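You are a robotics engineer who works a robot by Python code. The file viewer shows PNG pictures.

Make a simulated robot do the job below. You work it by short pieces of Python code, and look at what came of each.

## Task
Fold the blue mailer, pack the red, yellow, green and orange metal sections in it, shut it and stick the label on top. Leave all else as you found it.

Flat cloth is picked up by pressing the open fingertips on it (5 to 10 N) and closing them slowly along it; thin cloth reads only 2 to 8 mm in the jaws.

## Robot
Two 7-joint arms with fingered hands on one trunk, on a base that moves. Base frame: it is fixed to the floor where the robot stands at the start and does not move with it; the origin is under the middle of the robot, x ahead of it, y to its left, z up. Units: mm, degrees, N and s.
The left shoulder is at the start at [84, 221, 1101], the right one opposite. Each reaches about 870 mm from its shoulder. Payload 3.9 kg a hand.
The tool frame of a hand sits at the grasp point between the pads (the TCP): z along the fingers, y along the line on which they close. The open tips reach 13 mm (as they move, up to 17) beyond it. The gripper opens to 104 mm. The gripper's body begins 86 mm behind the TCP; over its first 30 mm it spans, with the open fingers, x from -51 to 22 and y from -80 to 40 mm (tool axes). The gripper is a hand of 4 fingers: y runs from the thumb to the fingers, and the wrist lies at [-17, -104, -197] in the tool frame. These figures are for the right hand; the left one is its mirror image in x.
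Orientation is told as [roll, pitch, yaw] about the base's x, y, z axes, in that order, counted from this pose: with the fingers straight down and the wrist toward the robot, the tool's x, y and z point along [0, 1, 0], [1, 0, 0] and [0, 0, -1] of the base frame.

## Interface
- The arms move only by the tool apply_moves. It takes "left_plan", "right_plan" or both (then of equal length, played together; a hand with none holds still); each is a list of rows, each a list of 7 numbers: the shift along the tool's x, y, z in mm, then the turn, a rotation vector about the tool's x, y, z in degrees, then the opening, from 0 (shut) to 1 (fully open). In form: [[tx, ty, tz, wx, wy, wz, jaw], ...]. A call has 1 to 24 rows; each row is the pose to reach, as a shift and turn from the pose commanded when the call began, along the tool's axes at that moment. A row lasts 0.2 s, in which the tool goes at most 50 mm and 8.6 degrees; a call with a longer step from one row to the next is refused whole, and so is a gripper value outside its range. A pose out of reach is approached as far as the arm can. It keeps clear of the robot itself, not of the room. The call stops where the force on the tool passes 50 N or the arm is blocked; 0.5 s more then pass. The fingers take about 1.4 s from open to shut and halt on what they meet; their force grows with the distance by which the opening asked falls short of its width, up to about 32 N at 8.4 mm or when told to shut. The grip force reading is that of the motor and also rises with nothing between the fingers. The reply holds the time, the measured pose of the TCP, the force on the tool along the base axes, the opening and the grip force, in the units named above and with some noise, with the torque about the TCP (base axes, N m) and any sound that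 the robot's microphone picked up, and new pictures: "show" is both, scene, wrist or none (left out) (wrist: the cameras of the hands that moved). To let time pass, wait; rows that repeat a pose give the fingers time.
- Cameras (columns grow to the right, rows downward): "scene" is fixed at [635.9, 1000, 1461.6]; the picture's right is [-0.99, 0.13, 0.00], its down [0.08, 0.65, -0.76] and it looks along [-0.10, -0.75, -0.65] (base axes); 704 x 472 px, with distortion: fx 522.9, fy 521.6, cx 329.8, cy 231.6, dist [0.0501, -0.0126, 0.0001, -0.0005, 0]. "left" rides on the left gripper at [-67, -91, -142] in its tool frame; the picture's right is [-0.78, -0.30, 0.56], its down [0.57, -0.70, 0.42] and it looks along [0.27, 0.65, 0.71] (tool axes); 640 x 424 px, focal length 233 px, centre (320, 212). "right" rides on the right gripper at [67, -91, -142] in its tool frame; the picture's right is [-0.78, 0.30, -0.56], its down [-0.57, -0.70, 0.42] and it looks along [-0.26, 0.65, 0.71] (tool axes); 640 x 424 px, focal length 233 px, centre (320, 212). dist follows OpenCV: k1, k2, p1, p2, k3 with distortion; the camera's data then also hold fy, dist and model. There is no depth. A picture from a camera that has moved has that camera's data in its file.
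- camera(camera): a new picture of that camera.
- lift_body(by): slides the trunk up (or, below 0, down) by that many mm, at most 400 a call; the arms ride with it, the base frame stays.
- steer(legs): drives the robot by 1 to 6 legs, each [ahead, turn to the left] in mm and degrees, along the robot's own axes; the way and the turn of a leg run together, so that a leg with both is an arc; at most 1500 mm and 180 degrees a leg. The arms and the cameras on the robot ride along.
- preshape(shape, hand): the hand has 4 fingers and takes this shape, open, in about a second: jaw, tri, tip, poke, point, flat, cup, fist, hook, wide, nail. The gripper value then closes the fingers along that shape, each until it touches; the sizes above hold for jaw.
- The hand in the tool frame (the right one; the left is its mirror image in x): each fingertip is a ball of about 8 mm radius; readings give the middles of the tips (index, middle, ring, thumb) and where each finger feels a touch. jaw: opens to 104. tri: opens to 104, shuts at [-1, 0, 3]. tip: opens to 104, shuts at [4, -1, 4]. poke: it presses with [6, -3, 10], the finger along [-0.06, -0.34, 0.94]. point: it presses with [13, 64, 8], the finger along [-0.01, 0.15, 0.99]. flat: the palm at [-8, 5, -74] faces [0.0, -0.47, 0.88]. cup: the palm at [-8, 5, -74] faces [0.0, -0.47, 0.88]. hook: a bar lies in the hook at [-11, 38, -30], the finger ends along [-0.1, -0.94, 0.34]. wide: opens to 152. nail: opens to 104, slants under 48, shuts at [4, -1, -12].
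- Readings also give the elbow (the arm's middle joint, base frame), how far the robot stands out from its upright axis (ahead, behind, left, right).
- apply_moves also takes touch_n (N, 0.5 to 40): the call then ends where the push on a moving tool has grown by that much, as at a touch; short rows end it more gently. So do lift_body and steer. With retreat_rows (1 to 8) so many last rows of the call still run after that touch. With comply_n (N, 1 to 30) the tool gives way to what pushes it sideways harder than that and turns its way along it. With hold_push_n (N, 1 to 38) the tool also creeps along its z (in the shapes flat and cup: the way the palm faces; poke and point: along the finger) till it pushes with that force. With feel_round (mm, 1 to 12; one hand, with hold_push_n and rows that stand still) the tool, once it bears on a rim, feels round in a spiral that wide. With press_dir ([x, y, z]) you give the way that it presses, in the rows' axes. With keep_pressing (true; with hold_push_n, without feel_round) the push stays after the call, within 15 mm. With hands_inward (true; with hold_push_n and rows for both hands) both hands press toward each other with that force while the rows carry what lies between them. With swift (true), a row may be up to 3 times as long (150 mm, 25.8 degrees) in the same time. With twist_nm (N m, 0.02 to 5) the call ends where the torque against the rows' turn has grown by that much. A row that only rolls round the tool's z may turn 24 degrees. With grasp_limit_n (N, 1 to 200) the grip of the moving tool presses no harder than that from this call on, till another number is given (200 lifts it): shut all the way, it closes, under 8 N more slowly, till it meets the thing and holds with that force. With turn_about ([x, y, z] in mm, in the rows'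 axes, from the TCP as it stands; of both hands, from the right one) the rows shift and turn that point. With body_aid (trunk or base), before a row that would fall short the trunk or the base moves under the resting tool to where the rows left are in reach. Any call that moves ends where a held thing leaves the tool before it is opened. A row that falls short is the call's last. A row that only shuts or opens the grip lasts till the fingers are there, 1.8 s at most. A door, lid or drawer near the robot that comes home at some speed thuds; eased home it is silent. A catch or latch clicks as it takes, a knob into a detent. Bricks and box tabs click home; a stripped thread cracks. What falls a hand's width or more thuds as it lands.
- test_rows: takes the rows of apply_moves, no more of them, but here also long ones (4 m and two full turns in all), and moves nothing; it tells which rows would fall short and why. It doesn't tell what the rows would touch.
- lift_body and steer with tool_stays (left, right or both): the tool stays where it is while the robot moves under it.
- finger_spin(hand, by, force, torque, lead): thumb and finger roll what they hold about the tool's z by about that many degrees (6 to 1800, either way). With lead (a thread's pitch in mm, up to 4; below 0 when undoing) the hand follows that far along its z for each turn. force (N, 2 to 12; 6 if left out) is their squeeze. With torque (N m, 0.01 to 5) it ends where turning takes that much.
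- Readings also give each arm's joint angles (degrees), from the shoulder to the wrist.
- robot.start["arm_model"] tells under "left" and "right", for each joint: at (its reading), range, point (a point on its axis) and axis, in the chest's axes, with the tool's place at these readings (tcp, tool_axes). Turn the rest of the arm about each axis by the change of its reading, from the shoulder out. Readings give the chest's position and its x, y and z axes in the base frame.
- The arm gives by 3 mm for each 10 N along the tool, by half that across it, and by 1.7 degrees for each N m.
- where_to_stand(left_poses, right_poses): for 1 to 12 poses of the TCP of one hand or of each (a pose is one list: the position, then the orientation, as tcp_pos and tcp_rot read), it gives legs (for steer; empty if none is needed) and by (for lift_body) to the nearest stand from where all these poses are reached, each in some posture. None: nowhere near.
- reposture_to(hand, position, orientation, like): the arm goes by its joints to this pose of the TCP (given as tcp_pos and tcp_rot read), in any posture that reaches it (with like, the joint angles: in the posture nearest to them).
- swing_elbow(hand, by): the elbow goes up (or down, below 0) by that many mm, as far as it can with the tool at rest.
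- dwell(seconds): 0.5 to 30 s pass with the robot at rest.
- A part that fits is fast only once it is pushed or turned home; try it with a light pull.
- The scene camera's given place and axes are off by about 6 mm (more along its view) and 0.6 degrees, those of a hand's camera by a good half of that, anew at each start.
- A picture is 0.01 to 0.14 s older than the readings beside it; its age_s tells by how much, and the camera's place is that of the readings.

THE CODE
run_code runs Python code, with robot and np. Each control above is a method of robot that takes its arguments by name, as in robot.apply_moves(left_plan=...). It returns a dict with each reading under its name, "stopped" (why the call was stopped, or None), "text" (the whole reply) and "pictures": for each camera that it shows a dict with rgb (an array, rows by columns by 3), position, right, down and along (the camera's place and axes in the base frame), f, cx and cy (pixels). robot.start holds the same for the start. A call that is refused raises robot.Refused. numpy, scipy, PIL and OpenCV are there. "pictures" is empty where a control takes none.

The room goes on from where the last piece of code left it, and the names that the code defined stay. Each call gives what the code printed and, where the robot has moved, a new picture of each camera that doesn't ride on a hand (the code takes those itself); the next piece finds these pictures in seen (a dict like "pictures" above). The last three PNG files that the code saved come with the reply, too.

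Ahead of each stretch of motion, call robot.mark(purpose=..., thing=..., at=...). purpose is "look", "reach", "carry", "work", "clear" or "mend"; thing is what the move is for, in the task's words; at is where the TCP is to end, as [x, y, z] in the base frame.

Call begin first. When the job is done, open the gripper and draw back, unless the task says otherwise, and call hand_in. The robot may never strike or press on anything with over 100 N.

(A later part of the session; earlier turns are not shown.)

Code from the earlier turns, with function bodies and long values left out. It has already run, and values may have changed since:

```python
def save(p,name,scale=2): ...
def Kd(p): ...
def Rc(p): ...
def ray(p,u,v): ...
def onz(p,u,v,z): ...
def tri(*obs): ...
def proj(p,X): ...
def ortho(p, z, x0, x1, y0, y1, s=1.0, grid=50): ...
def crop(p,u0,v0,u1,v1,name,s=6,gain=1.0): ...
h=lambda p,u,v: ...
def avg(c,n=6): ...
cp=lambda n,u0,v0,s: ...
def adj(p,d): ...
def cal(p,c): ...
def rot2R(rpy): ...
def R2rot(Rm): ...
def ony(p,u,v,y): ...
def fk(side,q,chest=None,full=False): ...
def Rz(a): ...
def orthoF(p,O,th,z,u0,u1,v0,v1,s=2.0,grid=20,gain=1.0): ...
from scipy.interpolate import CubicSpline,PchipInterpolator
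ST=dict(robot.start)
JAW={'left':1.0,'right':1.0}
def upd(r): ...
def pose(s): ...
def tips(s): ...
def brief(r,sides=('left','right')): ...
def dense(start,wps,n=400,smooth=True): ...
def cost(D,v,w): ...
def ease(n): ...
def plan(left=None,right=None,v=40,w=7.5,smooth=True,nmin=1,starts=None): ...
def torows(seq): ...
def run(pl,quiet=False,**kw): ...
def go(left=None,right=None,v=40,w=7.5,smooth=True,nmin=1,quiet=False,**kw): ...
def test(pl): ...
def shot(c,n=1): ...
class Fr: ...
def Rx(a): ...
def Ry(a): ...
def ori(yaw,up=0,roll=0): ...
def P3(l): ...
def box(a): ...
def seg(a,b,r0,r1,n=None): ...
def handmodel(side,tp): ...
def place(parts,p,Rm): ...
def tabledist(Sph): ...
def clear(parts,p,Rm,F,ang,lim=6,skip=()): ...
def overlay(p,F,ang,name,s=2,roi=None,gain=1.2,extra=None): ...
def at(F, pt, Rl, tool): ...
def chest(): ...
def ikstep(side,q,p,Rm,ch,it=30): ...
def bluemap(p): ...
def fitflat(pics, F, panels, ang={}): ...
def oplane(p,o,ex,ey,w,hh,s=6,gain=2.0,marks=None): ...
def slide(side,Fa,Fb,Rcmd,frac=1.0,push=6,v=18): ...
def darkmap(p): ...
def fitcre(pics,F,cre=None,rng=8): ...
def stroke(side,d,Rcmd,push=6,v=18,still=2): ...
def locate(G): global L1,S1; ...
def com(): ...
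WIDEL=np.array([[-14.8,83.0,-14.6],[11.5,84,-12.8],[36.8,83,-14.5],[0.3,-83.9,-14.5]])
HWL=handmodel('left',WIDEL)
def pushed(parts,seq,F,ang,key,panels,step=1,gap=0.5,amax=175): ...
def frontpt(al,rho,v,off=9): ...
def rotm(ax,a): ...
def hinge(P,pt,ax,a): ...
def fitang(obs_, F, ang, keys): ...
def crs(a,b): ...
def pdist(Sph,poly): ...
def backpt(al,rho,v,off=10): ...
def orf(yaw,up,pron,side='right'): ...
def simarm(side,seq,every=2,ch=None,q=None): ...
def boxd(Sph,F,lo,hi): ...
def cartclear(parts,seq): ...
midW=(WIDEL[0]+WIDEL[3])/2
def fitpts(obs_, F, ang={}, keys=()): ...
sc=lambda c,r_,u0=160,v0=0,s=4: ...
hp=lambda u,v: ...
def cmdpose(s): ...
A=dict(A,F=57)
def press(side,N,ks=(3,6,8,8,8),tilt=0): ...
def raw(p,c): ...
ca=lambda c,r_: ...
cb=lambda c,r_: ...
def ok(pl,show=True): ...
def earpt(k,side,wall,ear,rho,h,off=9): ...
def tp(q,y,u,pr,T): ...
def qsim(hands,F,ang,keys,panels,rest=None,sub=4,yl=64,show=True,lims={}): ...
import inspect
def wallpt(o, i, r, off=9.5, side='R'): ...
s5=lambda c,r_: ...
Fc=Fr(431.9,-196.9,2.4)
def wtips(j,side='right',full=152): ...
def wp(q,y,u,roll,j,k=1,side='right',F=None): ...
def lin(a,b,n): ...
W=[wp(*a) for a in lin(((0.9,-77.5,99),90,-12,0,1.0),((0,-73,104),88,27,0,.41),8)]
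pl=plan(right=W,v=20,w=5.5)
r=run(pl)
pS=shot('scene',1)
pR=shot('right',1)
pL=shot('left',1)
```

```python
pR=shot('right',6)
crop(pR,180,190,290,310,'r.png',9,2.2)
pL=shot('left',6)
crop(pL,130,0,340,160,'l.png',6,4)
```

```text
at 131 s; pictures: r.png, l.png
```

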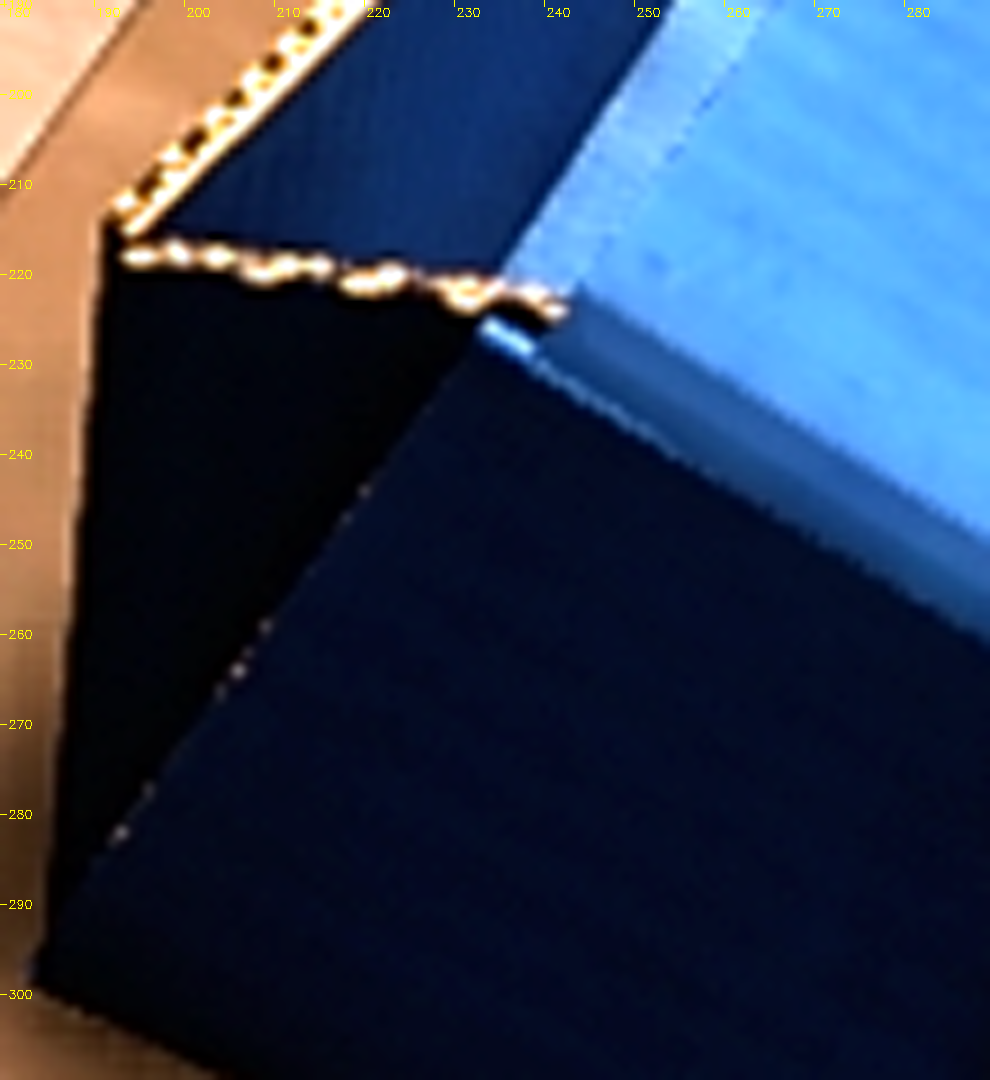

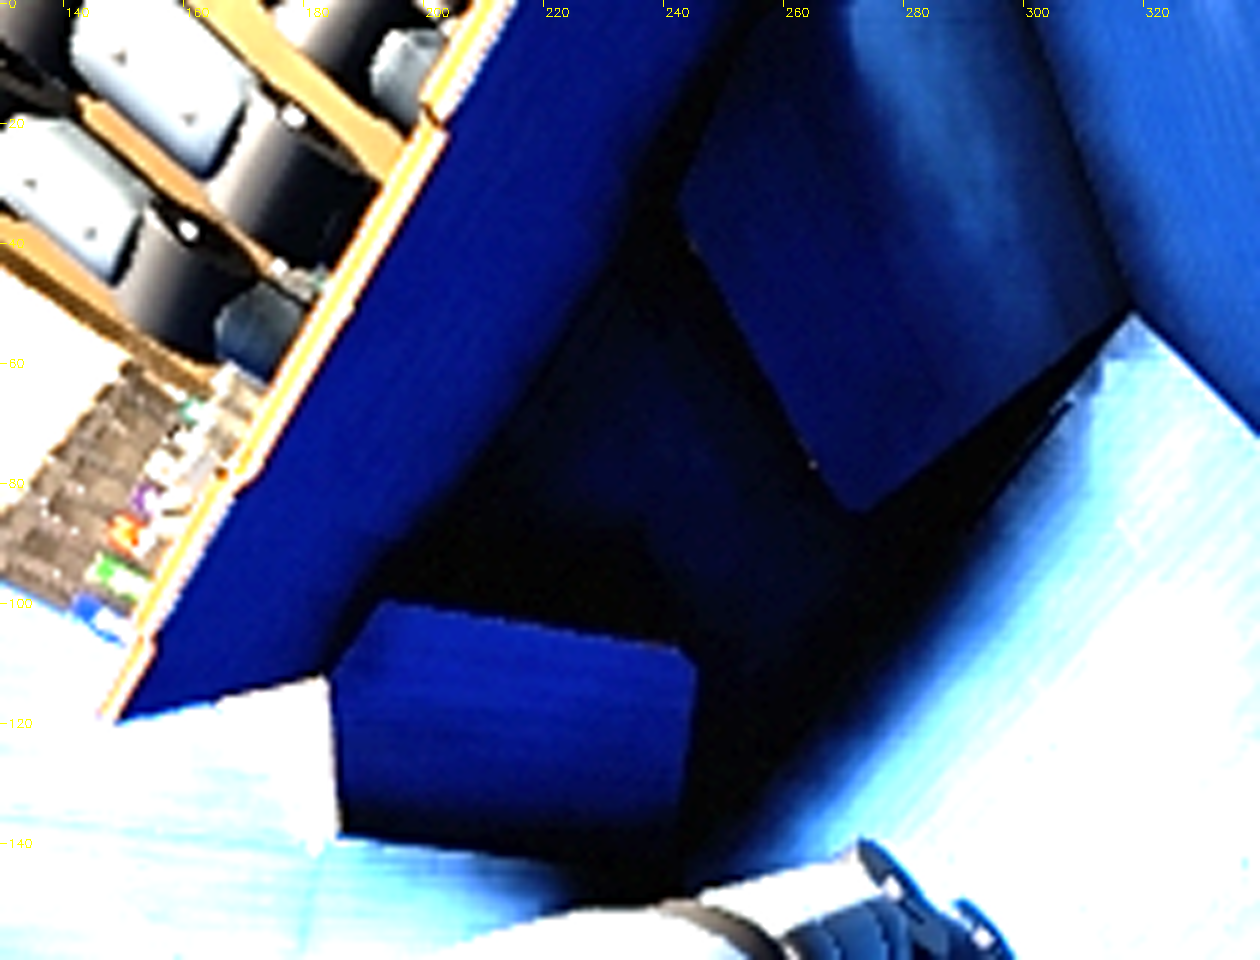

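```python
def wtips(j,side='right',full=152):
    g=j*full/152
    y=8+76*g;z=float(np.interp(y,[8,40,60,72,84],[4,4.5,4,-3,-13]))
    T=np.array([[np.interp(y,[8,60,84],[7,12,14.8]),y-.3,z-.8],[-11.3,y,z],[np.interp(y,[8,60,84],[-30,-35,-37]),y,z-4+2.3*(y>70)*(y-70)/14],[0,-8-76*g,z-1.7]])
    if side=='left': T[:,0]*=-1
    return T
WR=[wp((-11,-77,99),88,24,0,.34)]
plR=plan(right=WR,v=8,nmin=3);print(ok(plR),Fc.l(wtips(.34)@WR[0][1].T+WR[0][0]).round().tolist())
RL=Fc.R.T@pose('left')[1];print(R2rot(RL),Fc.l(tips('left')).round())
lp=lambda q,y,u,ro,j,k: wp(q,y,u,ro,j,k,'left')
WL=[lp((48,32,55),-88,0,6,1,2),lp((12,33,98),-88,0,4,1,2),lp((-85,34,100),-88,0,2,1,2),lp((-121,34,90),-88,0,2,1,2),lp((-122,34,64),-88,0,2,1,2)]
WL2=[lp((-91,34,66),-88,0,2,1,2)]
plL=plan(left=WL+WL2,v=32,starts={'left':cmdpose('left')});print(len(plL['left']),ok(plL))
simarm('left',plL['left'],4)
A.update(oR=91,iR=76,B=61,F=71)
for p,Rm,j in plL['left']: print(Fc.l(p+Rm@WIDEL[2]).round(),clear(HWL,p,Rm,Fc,A,8))
print(clear(handmodel('right',wtips(.34)),*WR[0][:2],Fc,dict(A,B=90,lid=9,T=2),25))
```

```text
True [[-32.0, -77.0, 100.0], [-11.0, -77.0, 99.0], [10.0, -79.0, 103.0], [-24.0, -139.0, 73.0]]
[  7.1  -0.6 -88.6] [[  2.  36.   5.]
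 [ 27.  34.   6.]
 [ 52.  35.  12.]
 [ 12. 201.   5.]]
13 True
0 [444. -79. 776.] q [ 27.  23. -53. 111.  43. -68. -22.] e 0 elb [226. 304. 919.] wr [429.  23. 974.]
4 [420. -82. 866.] q [ 31.  23. -48. 122.  47. -80. -13.] e 0 elb [244. 302. 931.] wr [ 412.   22. 1063.]
8 [302. -86. 882.] q [ 23.  24. -57. 139.  38. -86.  -0.] e 0 elb [206. 311. 910.] wr [ 304.   19. 1079.]
12 [297. -86. 848.] q [ 21.  27. -61. 137.  34. -81.  -2.] e 0 elb [190. 323. 907.] wr [ 299.   19. 1045.]
[53. 35. -4.] index-table:-17 index-base:-8 middle-table:-15 middle-base:-7 ring-table:-10 ring-base:-7 thumb-table:-13 thumb-oL:-8 thumb-sL:-3 thumb-iL:2
[53. 35.  7.] index-table:-6 index-base:-7 middle-table:-4 middle-base:-6 ring-table:0 ring-base:-1 thumb-table:-3 thumb-oL:-4 thumb-sL:-4 thumb-iL:1
[52. 34. 30.] 
[46. 33. 60.] 
[31. 33. 85.] 
[ 5. 34. 98.] 
[-25.  35.  99.] 
[-55.  35. 100.] 
[-86.  35. 100.] 
[-116.   35.   94.] 
[-122.   35.   66.] 
[-102.   35.   65.] ring-F:-6
[-91.  35.  66.] middle-F:2 ring-F:4
index-iR:-2 middle-iR:-2 ring-iR:2 thumb-eFR:22 thumb-oR:7 thumb-sR:8 thumb-iR:14
at 131 s; pictures: scene
```

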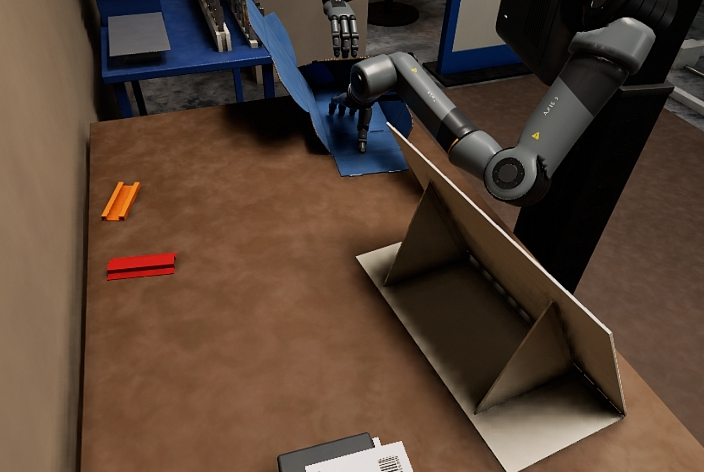

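```python
robot.mark(purpose='work',thing='blue mailer: right side wall',at=WR[-1][0].tolist())
r=run(plR)
print(Fc.l(tips('right')).round(1).tolist())
WL=[lp((48,32,55),-88,0,6,1,2),lp((12,33,98),-88,0,4,1,2),lp((-85,34,101),-88,0,2,1,2),lp((-123,34,94),-88,0,2,1,2)]
plL=plan(left=WL,v=34,starts={'left':cmdpose('left')});assert ok(plL)
robot.mark(purpose='reach',thing='blue mailer: front wall',at=WL[-1][0].tolist())
r=run(plL)
print(Fc.l(tips('left')).round(1).tolist(),Fc.l(tips('right')).round(1).tolist())
pS=shot('scene',1); pR=shot('right',1); pL=shot('left',1)
overlay(pR,Fc,A,'r.png',gain=1.8);overlay(pL,Fc,A,'l.png',gain=1.5);overlay(pS,Fc,A,'s.png',5,(240,0,460,190),1.5)
```

```text
t 131.8 stopped: None
  right [414.9, -306.8, 888.1] [-0.3, -24.2, 90.2] F [0.7, -1.7, 2.7] M [0.12, 0.03, -0.02] w 49.7 gf 0.1 elb [137.0, -503.3, 1199.9] q [38.3, 99.1, -58.5, 102.8, 163.6, -67.0, -104.8]
  * left_still pressing with : 24
  * left_touch : [[-16.0, 82.6, -8.7], [7.0, 87.6, -6.5], None, [-1.3, -85.4, -8.6]]
  * right_touch : [[13.8, 35.3, 12.5], [-7.1, 32.7, 12.7], None, None]
  * right joints allow a turn about the tool's z of : [40.0, -120.0]
[[-30.3, -77.4, 99.9], [-9.4, -76.5, 100.5], [11.2, -79.2, 104.6], [-23.5, -138.4, 73.7]]
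t 134.5 stopped: None
  left [263.2, -86.1, 877.2] [1.6, 0.6, -85.3] F [-0.1, -0.4, -0.7] M [0.04, -0.01, -0.01] w 150.8 gf 0.0 elb [189.2, 315.4, 899.9] q [20.5, 25.6, -64.2, 143.5, 30.7, -86.3, 3.6]
  * right_touch : [[14.0, 34.8, 12.8], [-8.1, 31.6, 13.3], None, None]
  * left joints allow a turn about the tool's z of : [200.0, -10.0]
[[-176.3, 35.5, 91.9], [-149.9, 35.4, 91.6], [-124.2, 34.9, 95.3], [-167.1, 201.5, 94.5]] [[-30.0, -77.8, 99.0], [-9.2, -76.7, 99.5], [11.4, -79.4, 103.6], [-21.9, -140.8, 72.5]]
at 135 s; pictures: scene, r.png, l.png, s.png
```

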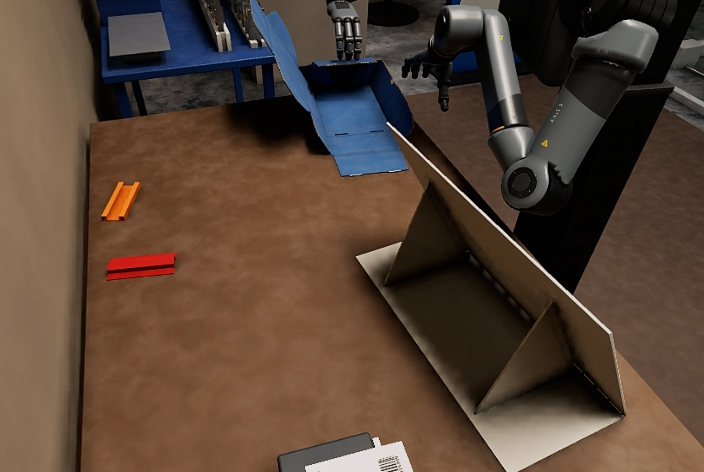

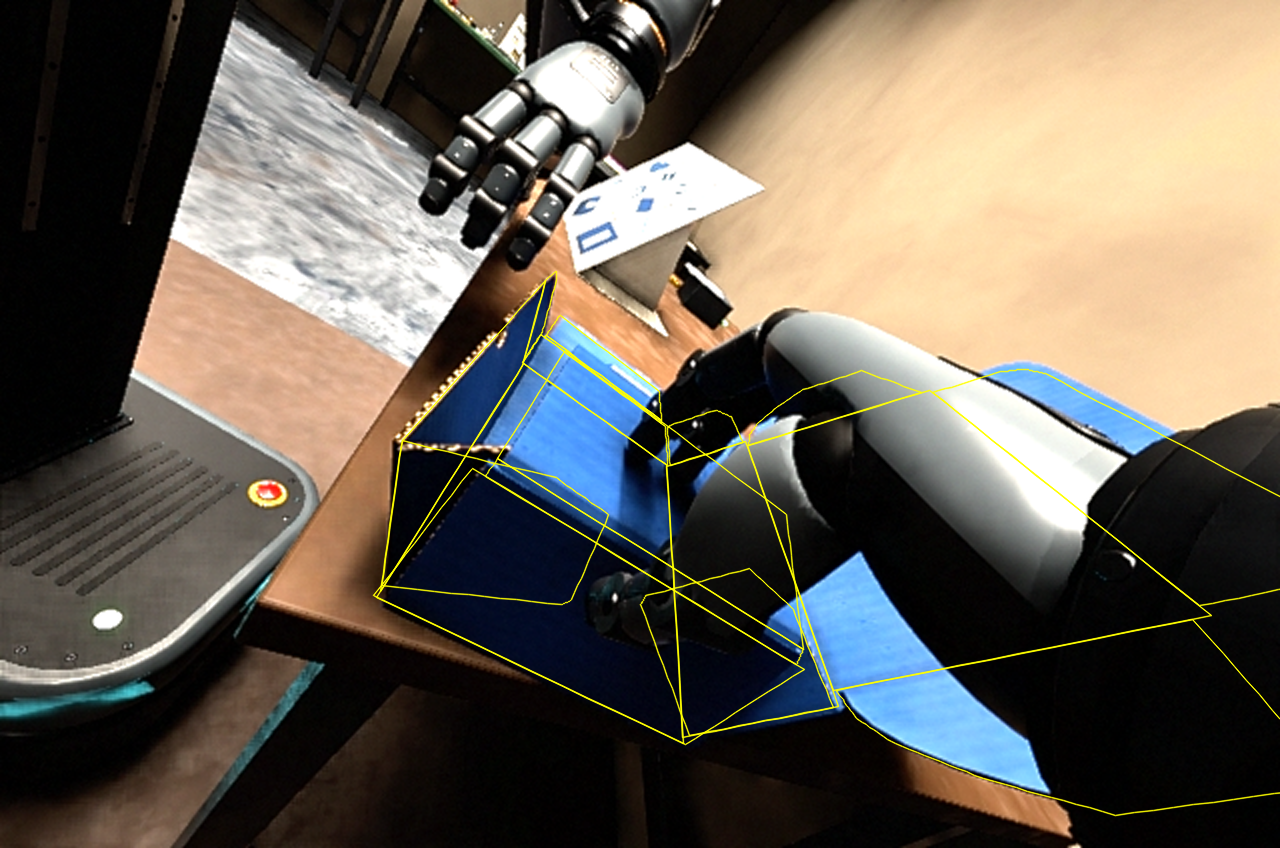

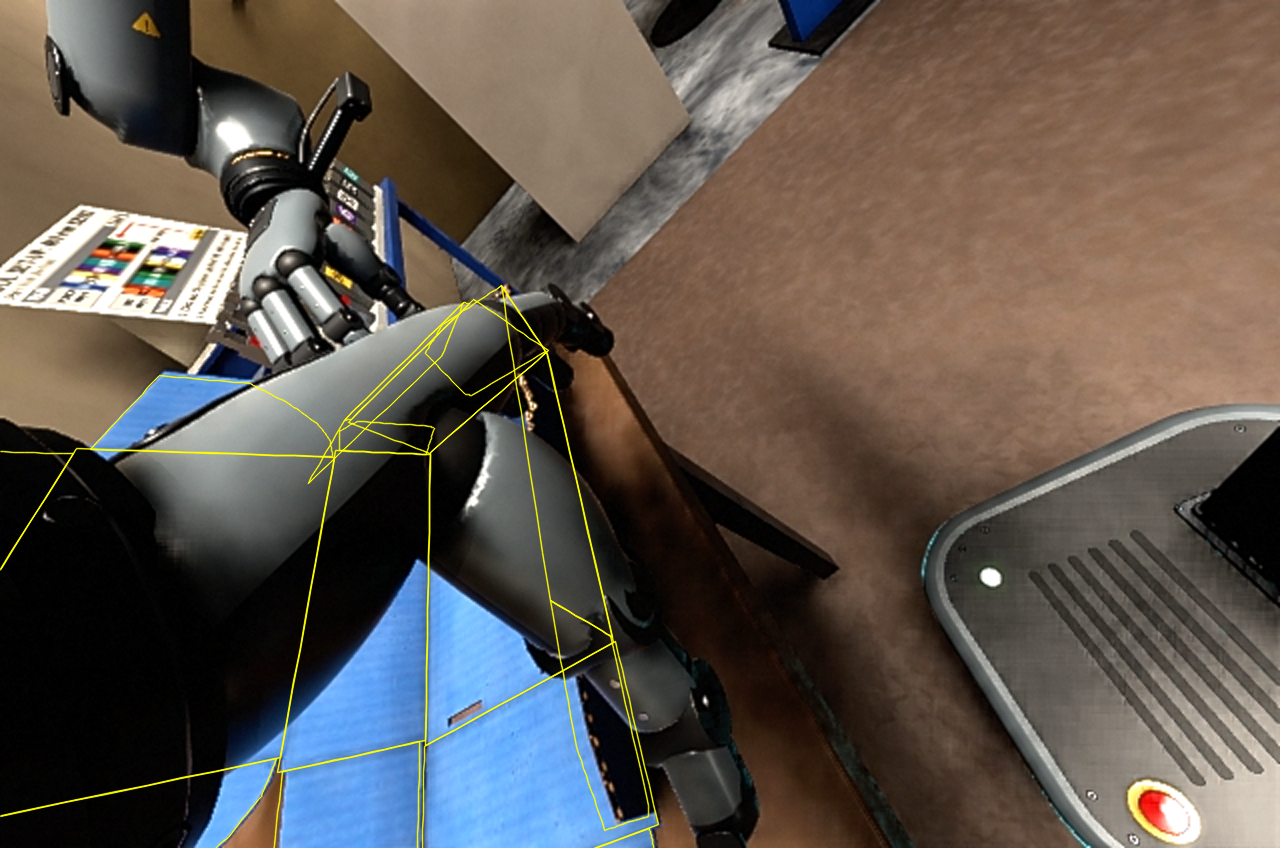

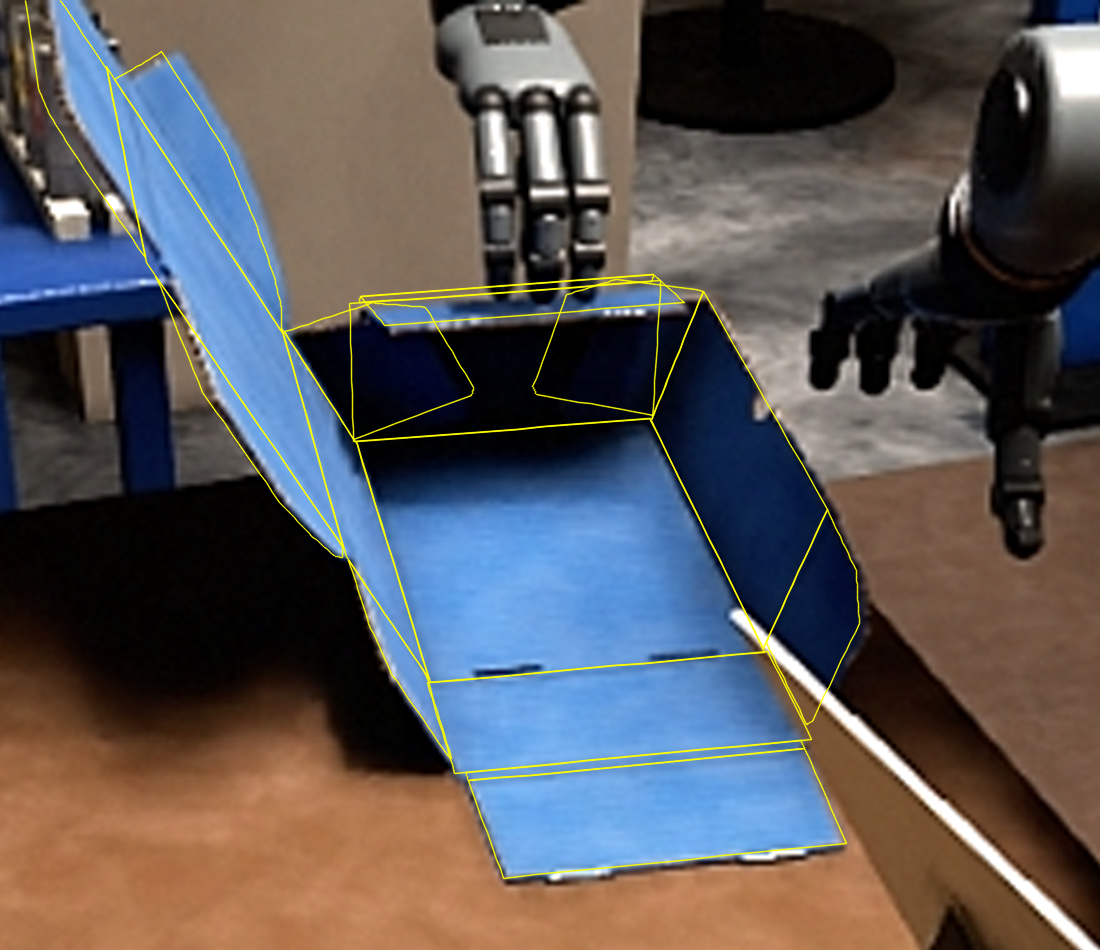

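```python
def both(plL,plR,lagL=0,lagR=0):
    L=[plL['left'][0]]*lagL+list(plL['left']);R_=[plR['right'][0]]*lagR+list(plR['right']);n=max(len(L),len(R_))
    return {'left':L+[L[-1]]*(n-len(L)),'right':R_+[R_[-1]]*(n-len(R_))}
WL=[lp((-122,34,72),-88,0,2,1,2),lp((-112,34,63),-88,0,2,1,2),lp((-91.5,34,66),-88,0,2,1,2)]
plL=plan(left=WL,v=12)
p,Rm=pose('right');plR=plan(right=[(p+Fc.R@[0,-4,-1],Rm,JAW['right'])],v=2.5)
pl=both(plL,plR);print(len(pl['left']));assert ok(pl)
robot.mark(purpose='work',thing='blue mailer: front wall',at=WL[-1][0].tolist())
r=run(pl)
print(Fc.l(tips('left')).round(1).tolist(),Fc.l(tips('right')).round(1).tolist())
pS=shot('scene',1); pR=shot('right',2)
A.update(F=90,eFR=90,iR=80,lid=3,B=62)
overlay(pR,Fc,A,'r.png',gain=1.8);overlay(pS,Fc,A,'s.png',5,(240,0,460,190),1.8)
```

```text
7
t 136.0 stopped: None
  left [295.9, -86.9, 846.6] [1.7, 0.2, -86.0] F [-2.2, 0.2, -0.1] M [-0.02, -0.02, -0.12] w 150.8 gf 0.2 elb [194.2, 325.5, 908.6] q [20.8, 27.3, -61.7, 137.1, 34.2, -79.7, -1.9]
  right [418.0, -309.6, 886.6] [-0.3, -24.1, 90.4] F [1.1, -0.9, 4.5] M [0.17, -0.05, -0.05] w 51.2 gf 0.0 elb [137.8, -504.7, 1199.9] q [38.3, 98.9, -58.4, 102.4, 163.3, -67.2, -104.9]
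  * left_touch : [None, None, [42.4, 81.8, -19.3], None]
  * right_touch : [None, [-14.2, 31.0, 13.1], None, None]
  * left joints allow a turn about the tool's z of : [220.0, -30.0]
  * right joints allow a turn about the tool's z of : [60.0, -120.0]
[[-144.7, 33.5, 61.9], [-118.3, 33.2, 61.6], [-91.5, 34.9, 65.6], [-133.4, 199.4, 63.3]] [[-27.3, -78.7, 99.9], [-6.0, -81.9, 97.9], [14.1, -82.0, 103.0], [-19.4, -143.4, 71.9]]
at 136 s; pictures: scene, r.png, s.png
```

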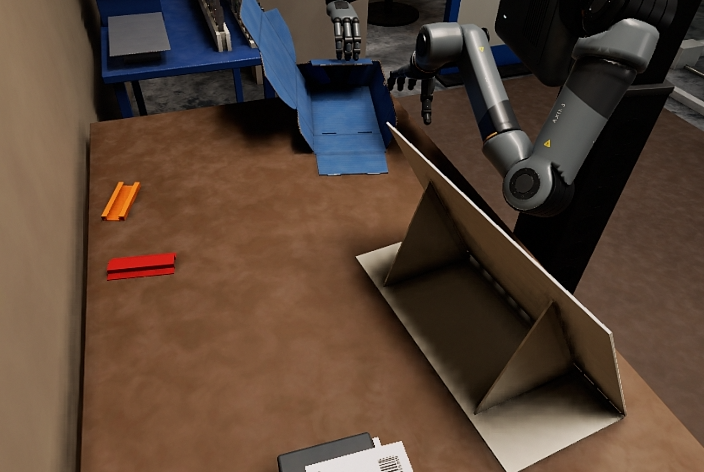

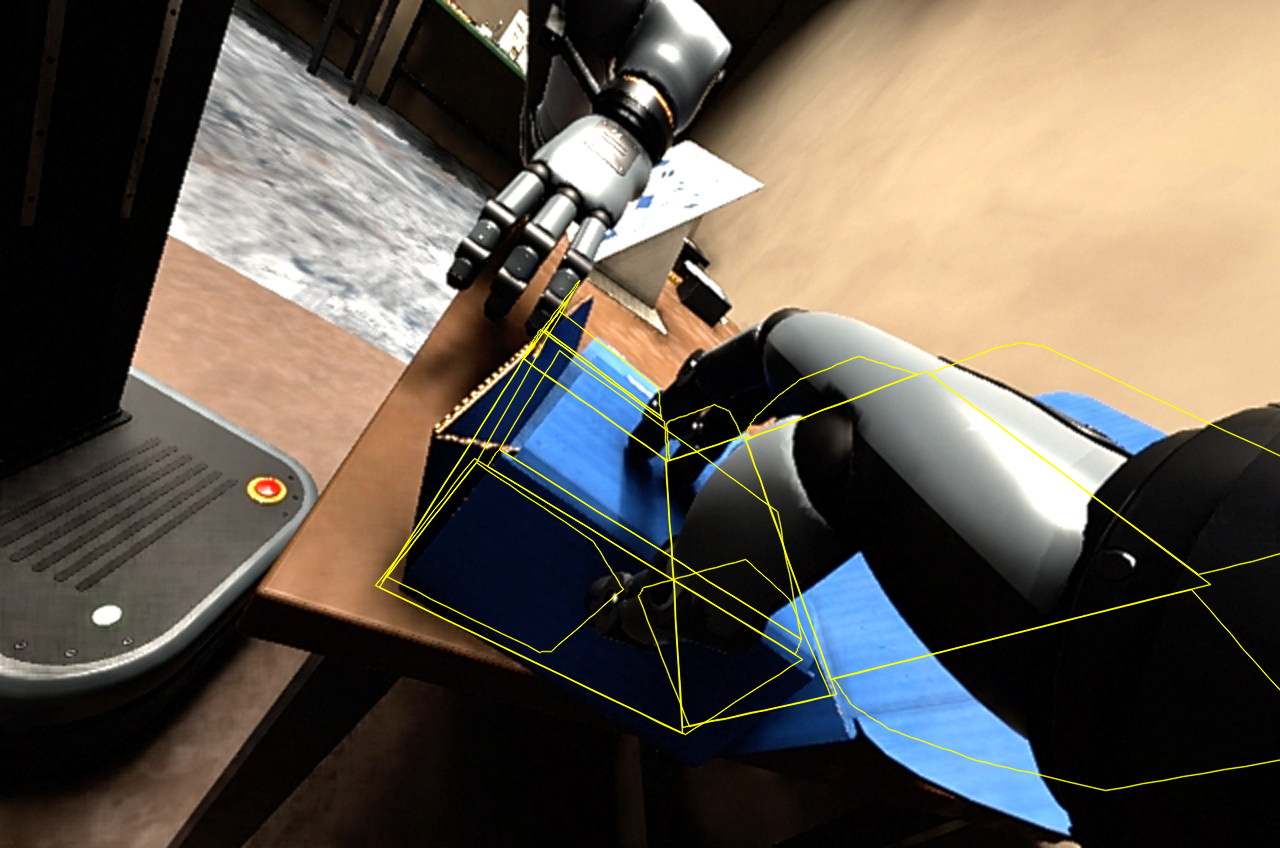

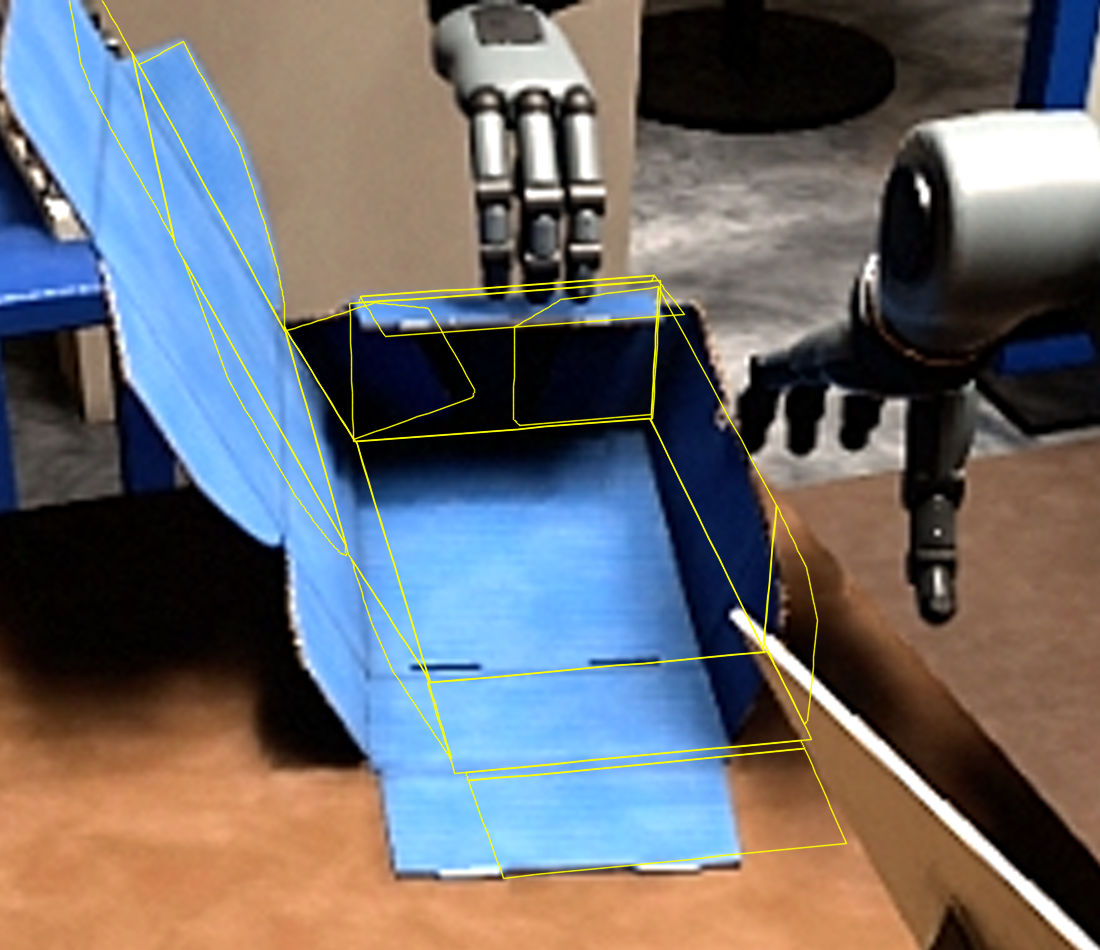

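```python
pL=shot('left',2);pS=shot('scene',4)
obs=[(pS,('iL',1),*s5(741,862)),(pS,('iL',2),*s5(396,876)),(pS,[-43.5,117.7,0],*s5(625,660)),(pS,[43.5,117.7,0],*s5(446,666)),(pS,('oL',2),*s5(371,771)),
 (pS,('B',1),*s5(287,332)),(pS,('B',2),*s5(284,545)),(pS,('F',1),*s5(697,304)),(pR,('F',1),*hp(437,430)),(pR,('oR',1),*hp(500,456)),(pR,('oR',0),*hp(402,592)),(pR,('oR',3),*hp(700,765)),(pR,('oR',2),*hp(812,676)),
 (pS,('iR',1),*s5(660,318)),(pS,('iR',2),*s5(362,327)),(pS,('eFL',3),*s5(783,620)),(pS,('lid',2),*s5(97,240)),(pS,('dR',5),*s5(184,43))]
G,a,res=fitpts(obs,Fc,A,('B','lid','F','oR','iR'));print(G.o,G.th,a,res)
overlay(pR,G,a,'r.png',gain=2);overlay(pL,G,a,'l.png');overlay(pS,G,a,'s.png',5,(240,0,460,190),1.8)
```

```text
[ 450.7 -198.3  797.8] -2.903802299613767 {'B': np.float64(63.6), 'lid': np.float64(-0.4), 'dR': np.float64(15.8), 'eBR': 112, 'F': np.float64(71.2), 'eFR': 90, 'oR': np.float64(94.0), 'iR': np.float64(74.4)} [ 1.3 -0.7  0.1 -0.3 -0.1 -0.2 -0.5  0.  -0.1 -0.6 -3.1 -3.3  0.2 -0.3 -1.  -1.1 -0.5  0.8  1.1 -0.6 -1.2 -4.9 -1.9 -2.8  2.3  0.3 -0.2 -0.1 -1.6  0.1 -0.4
  3.6 -0.  -1.3 -2.1 -2.2]
at 136 s; pictures: r.png, l.png, s.png
```

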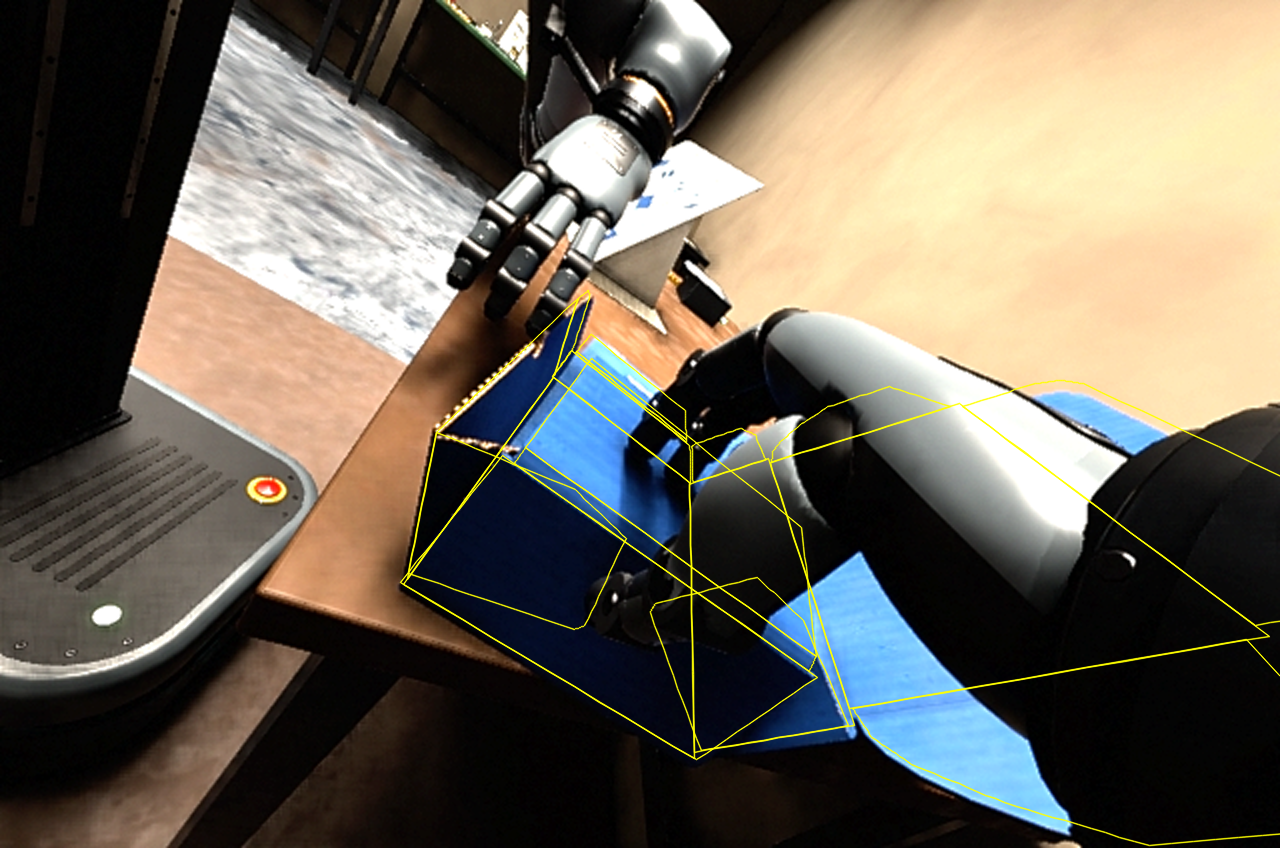

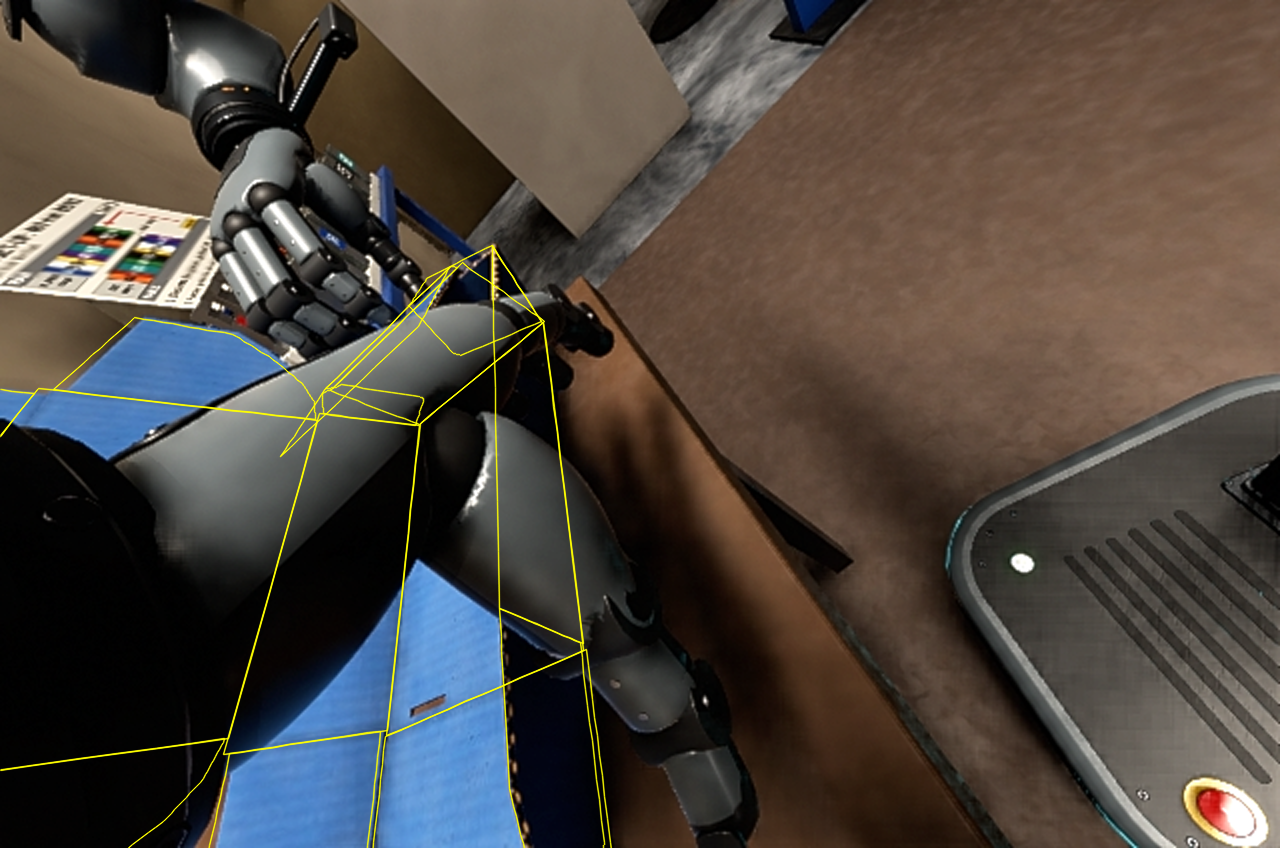

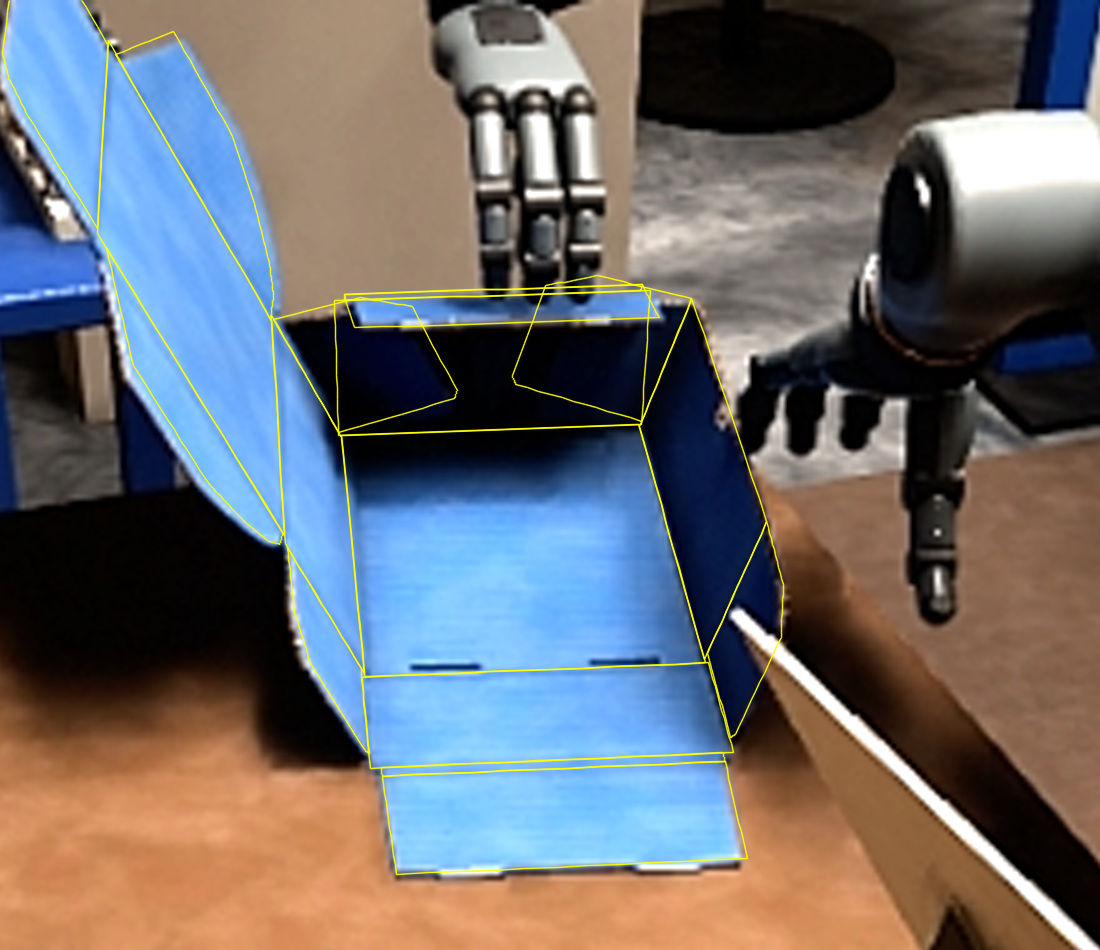

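```python
Fc=Fr(450.3,-198.0,-2.9);A.update(a);A.update(eFR=103)
print(Fc.l(tips('left')).round(1).tolist(),Fc.l(tips('right')).round(1).tolist(),R2rot(Fc.R.T@pose('left')[1]),R2rot(Fc.R.T@pose('right')[1]))
def chk(pl,side,F,ang,lim=6,k=1,every=1,skip=(),full=152):
    for i,(p,Rm,j) in enumerate(pl[side]):
        if i%every and i<len(pl[side])-1: continue
        T=wtips(j,side,full);c=clear(handmodel(side,T),p,Rm,F,ang,lim,skip)
        print(i,'j%.2f'%j,F.l(p+Rm@T[k]).round(),F.l(p+Rm@T[3]).round(),c)
WL=[lp((-143,27,90),-82,0,2,1,1),lp((-112,32,104),-72,-3,2,1,1),lp((-50,36,98),-48,-10,1,.95,1),lp((-4,36,58),-27,-18,0,.9,1),lp((5,35,18),-20,-22,0,.87,1)]
plL=plan(left=WL,v=34);print(len(plL['left']),ok(plL))
chk(plL,'left',Fc,A,8);simarm('left',plL['left'],4);
```

```text
[[-165.6, 20.2, 61.9], [-139.2, 22.3, 61.6], [-112.8, 26.5, 65.6], [-169.7, 186.4, 63.3]] [[-38.4, -80.7, 99.9], [-16.9, -81.9, 97.9], [3.1, -80.2, 103.0], [-24.5, -144.5, 71.9]] [  1.7   0.2 -83.1] [ -0.3 -24.1  93.3]
13 True
0 j1.00 [-139.   21.   62.] [-170.  186.   64.] ring-F:0
1 j1.00 [-142.   24.   72.] [-175.  189.   74.] ring-F:4
2 j1.00 [-140.   28.   93.] [-179.  191.   95.] 
3 j1.00 [-117.   31.  103.] [-175.  189.  112.] 
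4 j0.99 [-97.  35. 104.] [-173.  183.  118.] 
5 j0.97 [-79.  36. 103.] [-171.  171.  123.] 
6 j0.96 [-62.  36. 100.] [-167.  157.  126.] 
7 j0.95 [-46.  36.  97.] [-162.  142.  128.] 
8 j0.93 [-29.  36.  87.] [-154.  125.  124.] 
9 j0.91 [-14.  35.  73.] [-145.  107.  116.] 
10 j0.90 [-3. 36. 55.] [-137.   90.  105.] 
11 j0.88 [ 3. 35. 30.] [-130.   76.   85.] 
12 j0.87 [ 5. 35. 18.] [-127.   71.   75.] thumb-F:7
0 [296. -87. 847.] q [ 21.  27. -61. 137.  35. -80.  -2.] e 0 elb [193. 324. 910.] wr [ 300.   17. 1044.]
4 [315. -83. 895.] q [ 26.  21. -59. 139.  29. -95.  16.] e 0 elb [219. 289. 912.] wr [ 295.    4. 1100.]
8 [ 357. -116.  894.] q [  33.    7.  -59.  122.   21. -107.   38.] e 0 elb [245. 216. 919.] wr [ 326.  -65. 1109.]
12 [ 388. -146.  839.] q [  34.   -2.  -58.  102.   19. -107.   52.] e 0 elb [243. 172. 923.] wr [ 373. -122. 1061.]
at 136 s; pictures: scene
```

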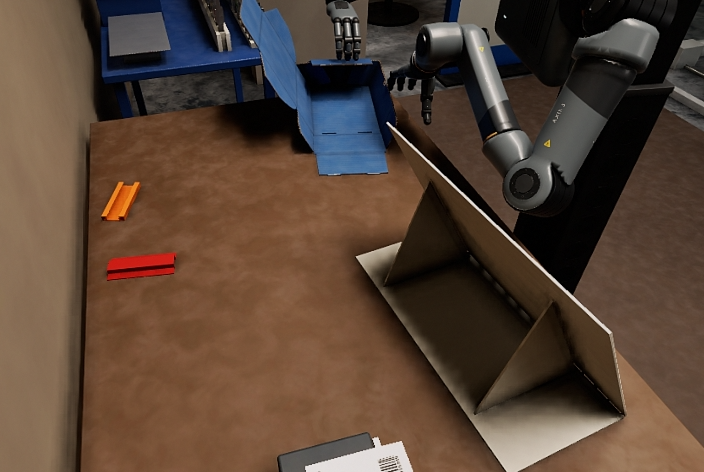

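```python
WL=[lp((-119,10,66),-85,0,2,1,2),lp((-119,-55,65),-88,0,2,1,2),lp((-115,-72,64),-88,0,2,1,2),lp((-101,-72,64.5),-88,0,2,1,2)]
plL=plan(left=WL,v=20)
p,Rm=pose('right');plR=plan(right=[(p+Fc.R@[0,-6,2],Rm,JAW['right'])],v=2.5)
pl=both(plL,plR);print(len(pl['left']));assert ok(pl)
chk(plL,'left',Fc,A,6,2)
robot.mark(purpose='mend',thing='blue mailer: front wall',at=WL[-1][0].tolist())
r=run(pl)
print(Fc.l(tips('left')).round(1).tolist(),Fc.l(tips('right')).round(1).tolist())
pS=shot('scene',2); pR=shot('right',2)
A.update(F=80,eFR=92,iR=79,oR=90)
overlay(pR,Fc,A,'r.png',gain=1.8);overlay(pS,Fc,A,'s.png',5,(240,0,460,190),1.8)
```

```text
8
0 j1.00 [-113.   24.   64.] [-170.  186.   64.] ring-F:0
1 j1.00 [-118.   14.   66.] [-171.  178.   65.] ring-F:4
2 j1.00 [-119.   -4.   66.] [-169.  160.   65.] ring-F:5
3 j1.00 [-119.  -23.   66.] [-166.  142.   64.] ring-F:6
4 j1.00 [-119.  -41.   65.] [-164.  125.   64.] ring-F:5
5 j1.00 [-118.  -60.   65.] [-161.  107.   63.] ring-F:5
6 j1.00 [-110.  -72.   64.] [-153.   94.   63.] ring-F:-3
7 j1.00 [-101.  -72.   64.] [-144.   95.   63.] ring-F:-6
t 137.9 stopped: None
  left [311.8, -178.5, 849.6] [2.2, 0.0, -90.9] F [-1.6, 0.1, -0.3] M [0.0, 0.01, -0.15] w 150.8 gf 0.0 elb [239.4, 241.4, 912.5] q [30.9, 11.8, -65.0, 120.7, 35.9, -79.0, -2.6]
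  right [416.0, -315.5, 889.3] [-0.3, -24.1, 90.4] F [-0.8, -1.1, 3.2] M [0.13, -0.07, -0.07] w 51.8 gf 0.1 elb [135.1, -506.5, 1198.9] q [38.1, 99.3, -58.2, 101.5, 163.7, -68.5, -105.2]
  * left_touch : [None, None, [43.0, 82.5, -20.2], None]
  * right_touch : [None, [-14.8, 31.2, 11.7], None, None]
  * left joints allow a turn about the tool's z of : [200.0, -60.0]
  * right joints allow a turn about the tool's z of : [60.0, -120.0]
[[-152.3, -69.6, 65.0], [-125.8, -69.8, 65.0], [-100.0, -68.8, 69.8], [-142.2, 96.3, 66.0]] [[-40.5, -87.1, 101.3], [-18.9, -88.6, 101.5], [1.4, -86.2, 105.7], [-26.2, -150.5, 74.6]]
at 138 s; pictures: scene, r.png, s.png
```

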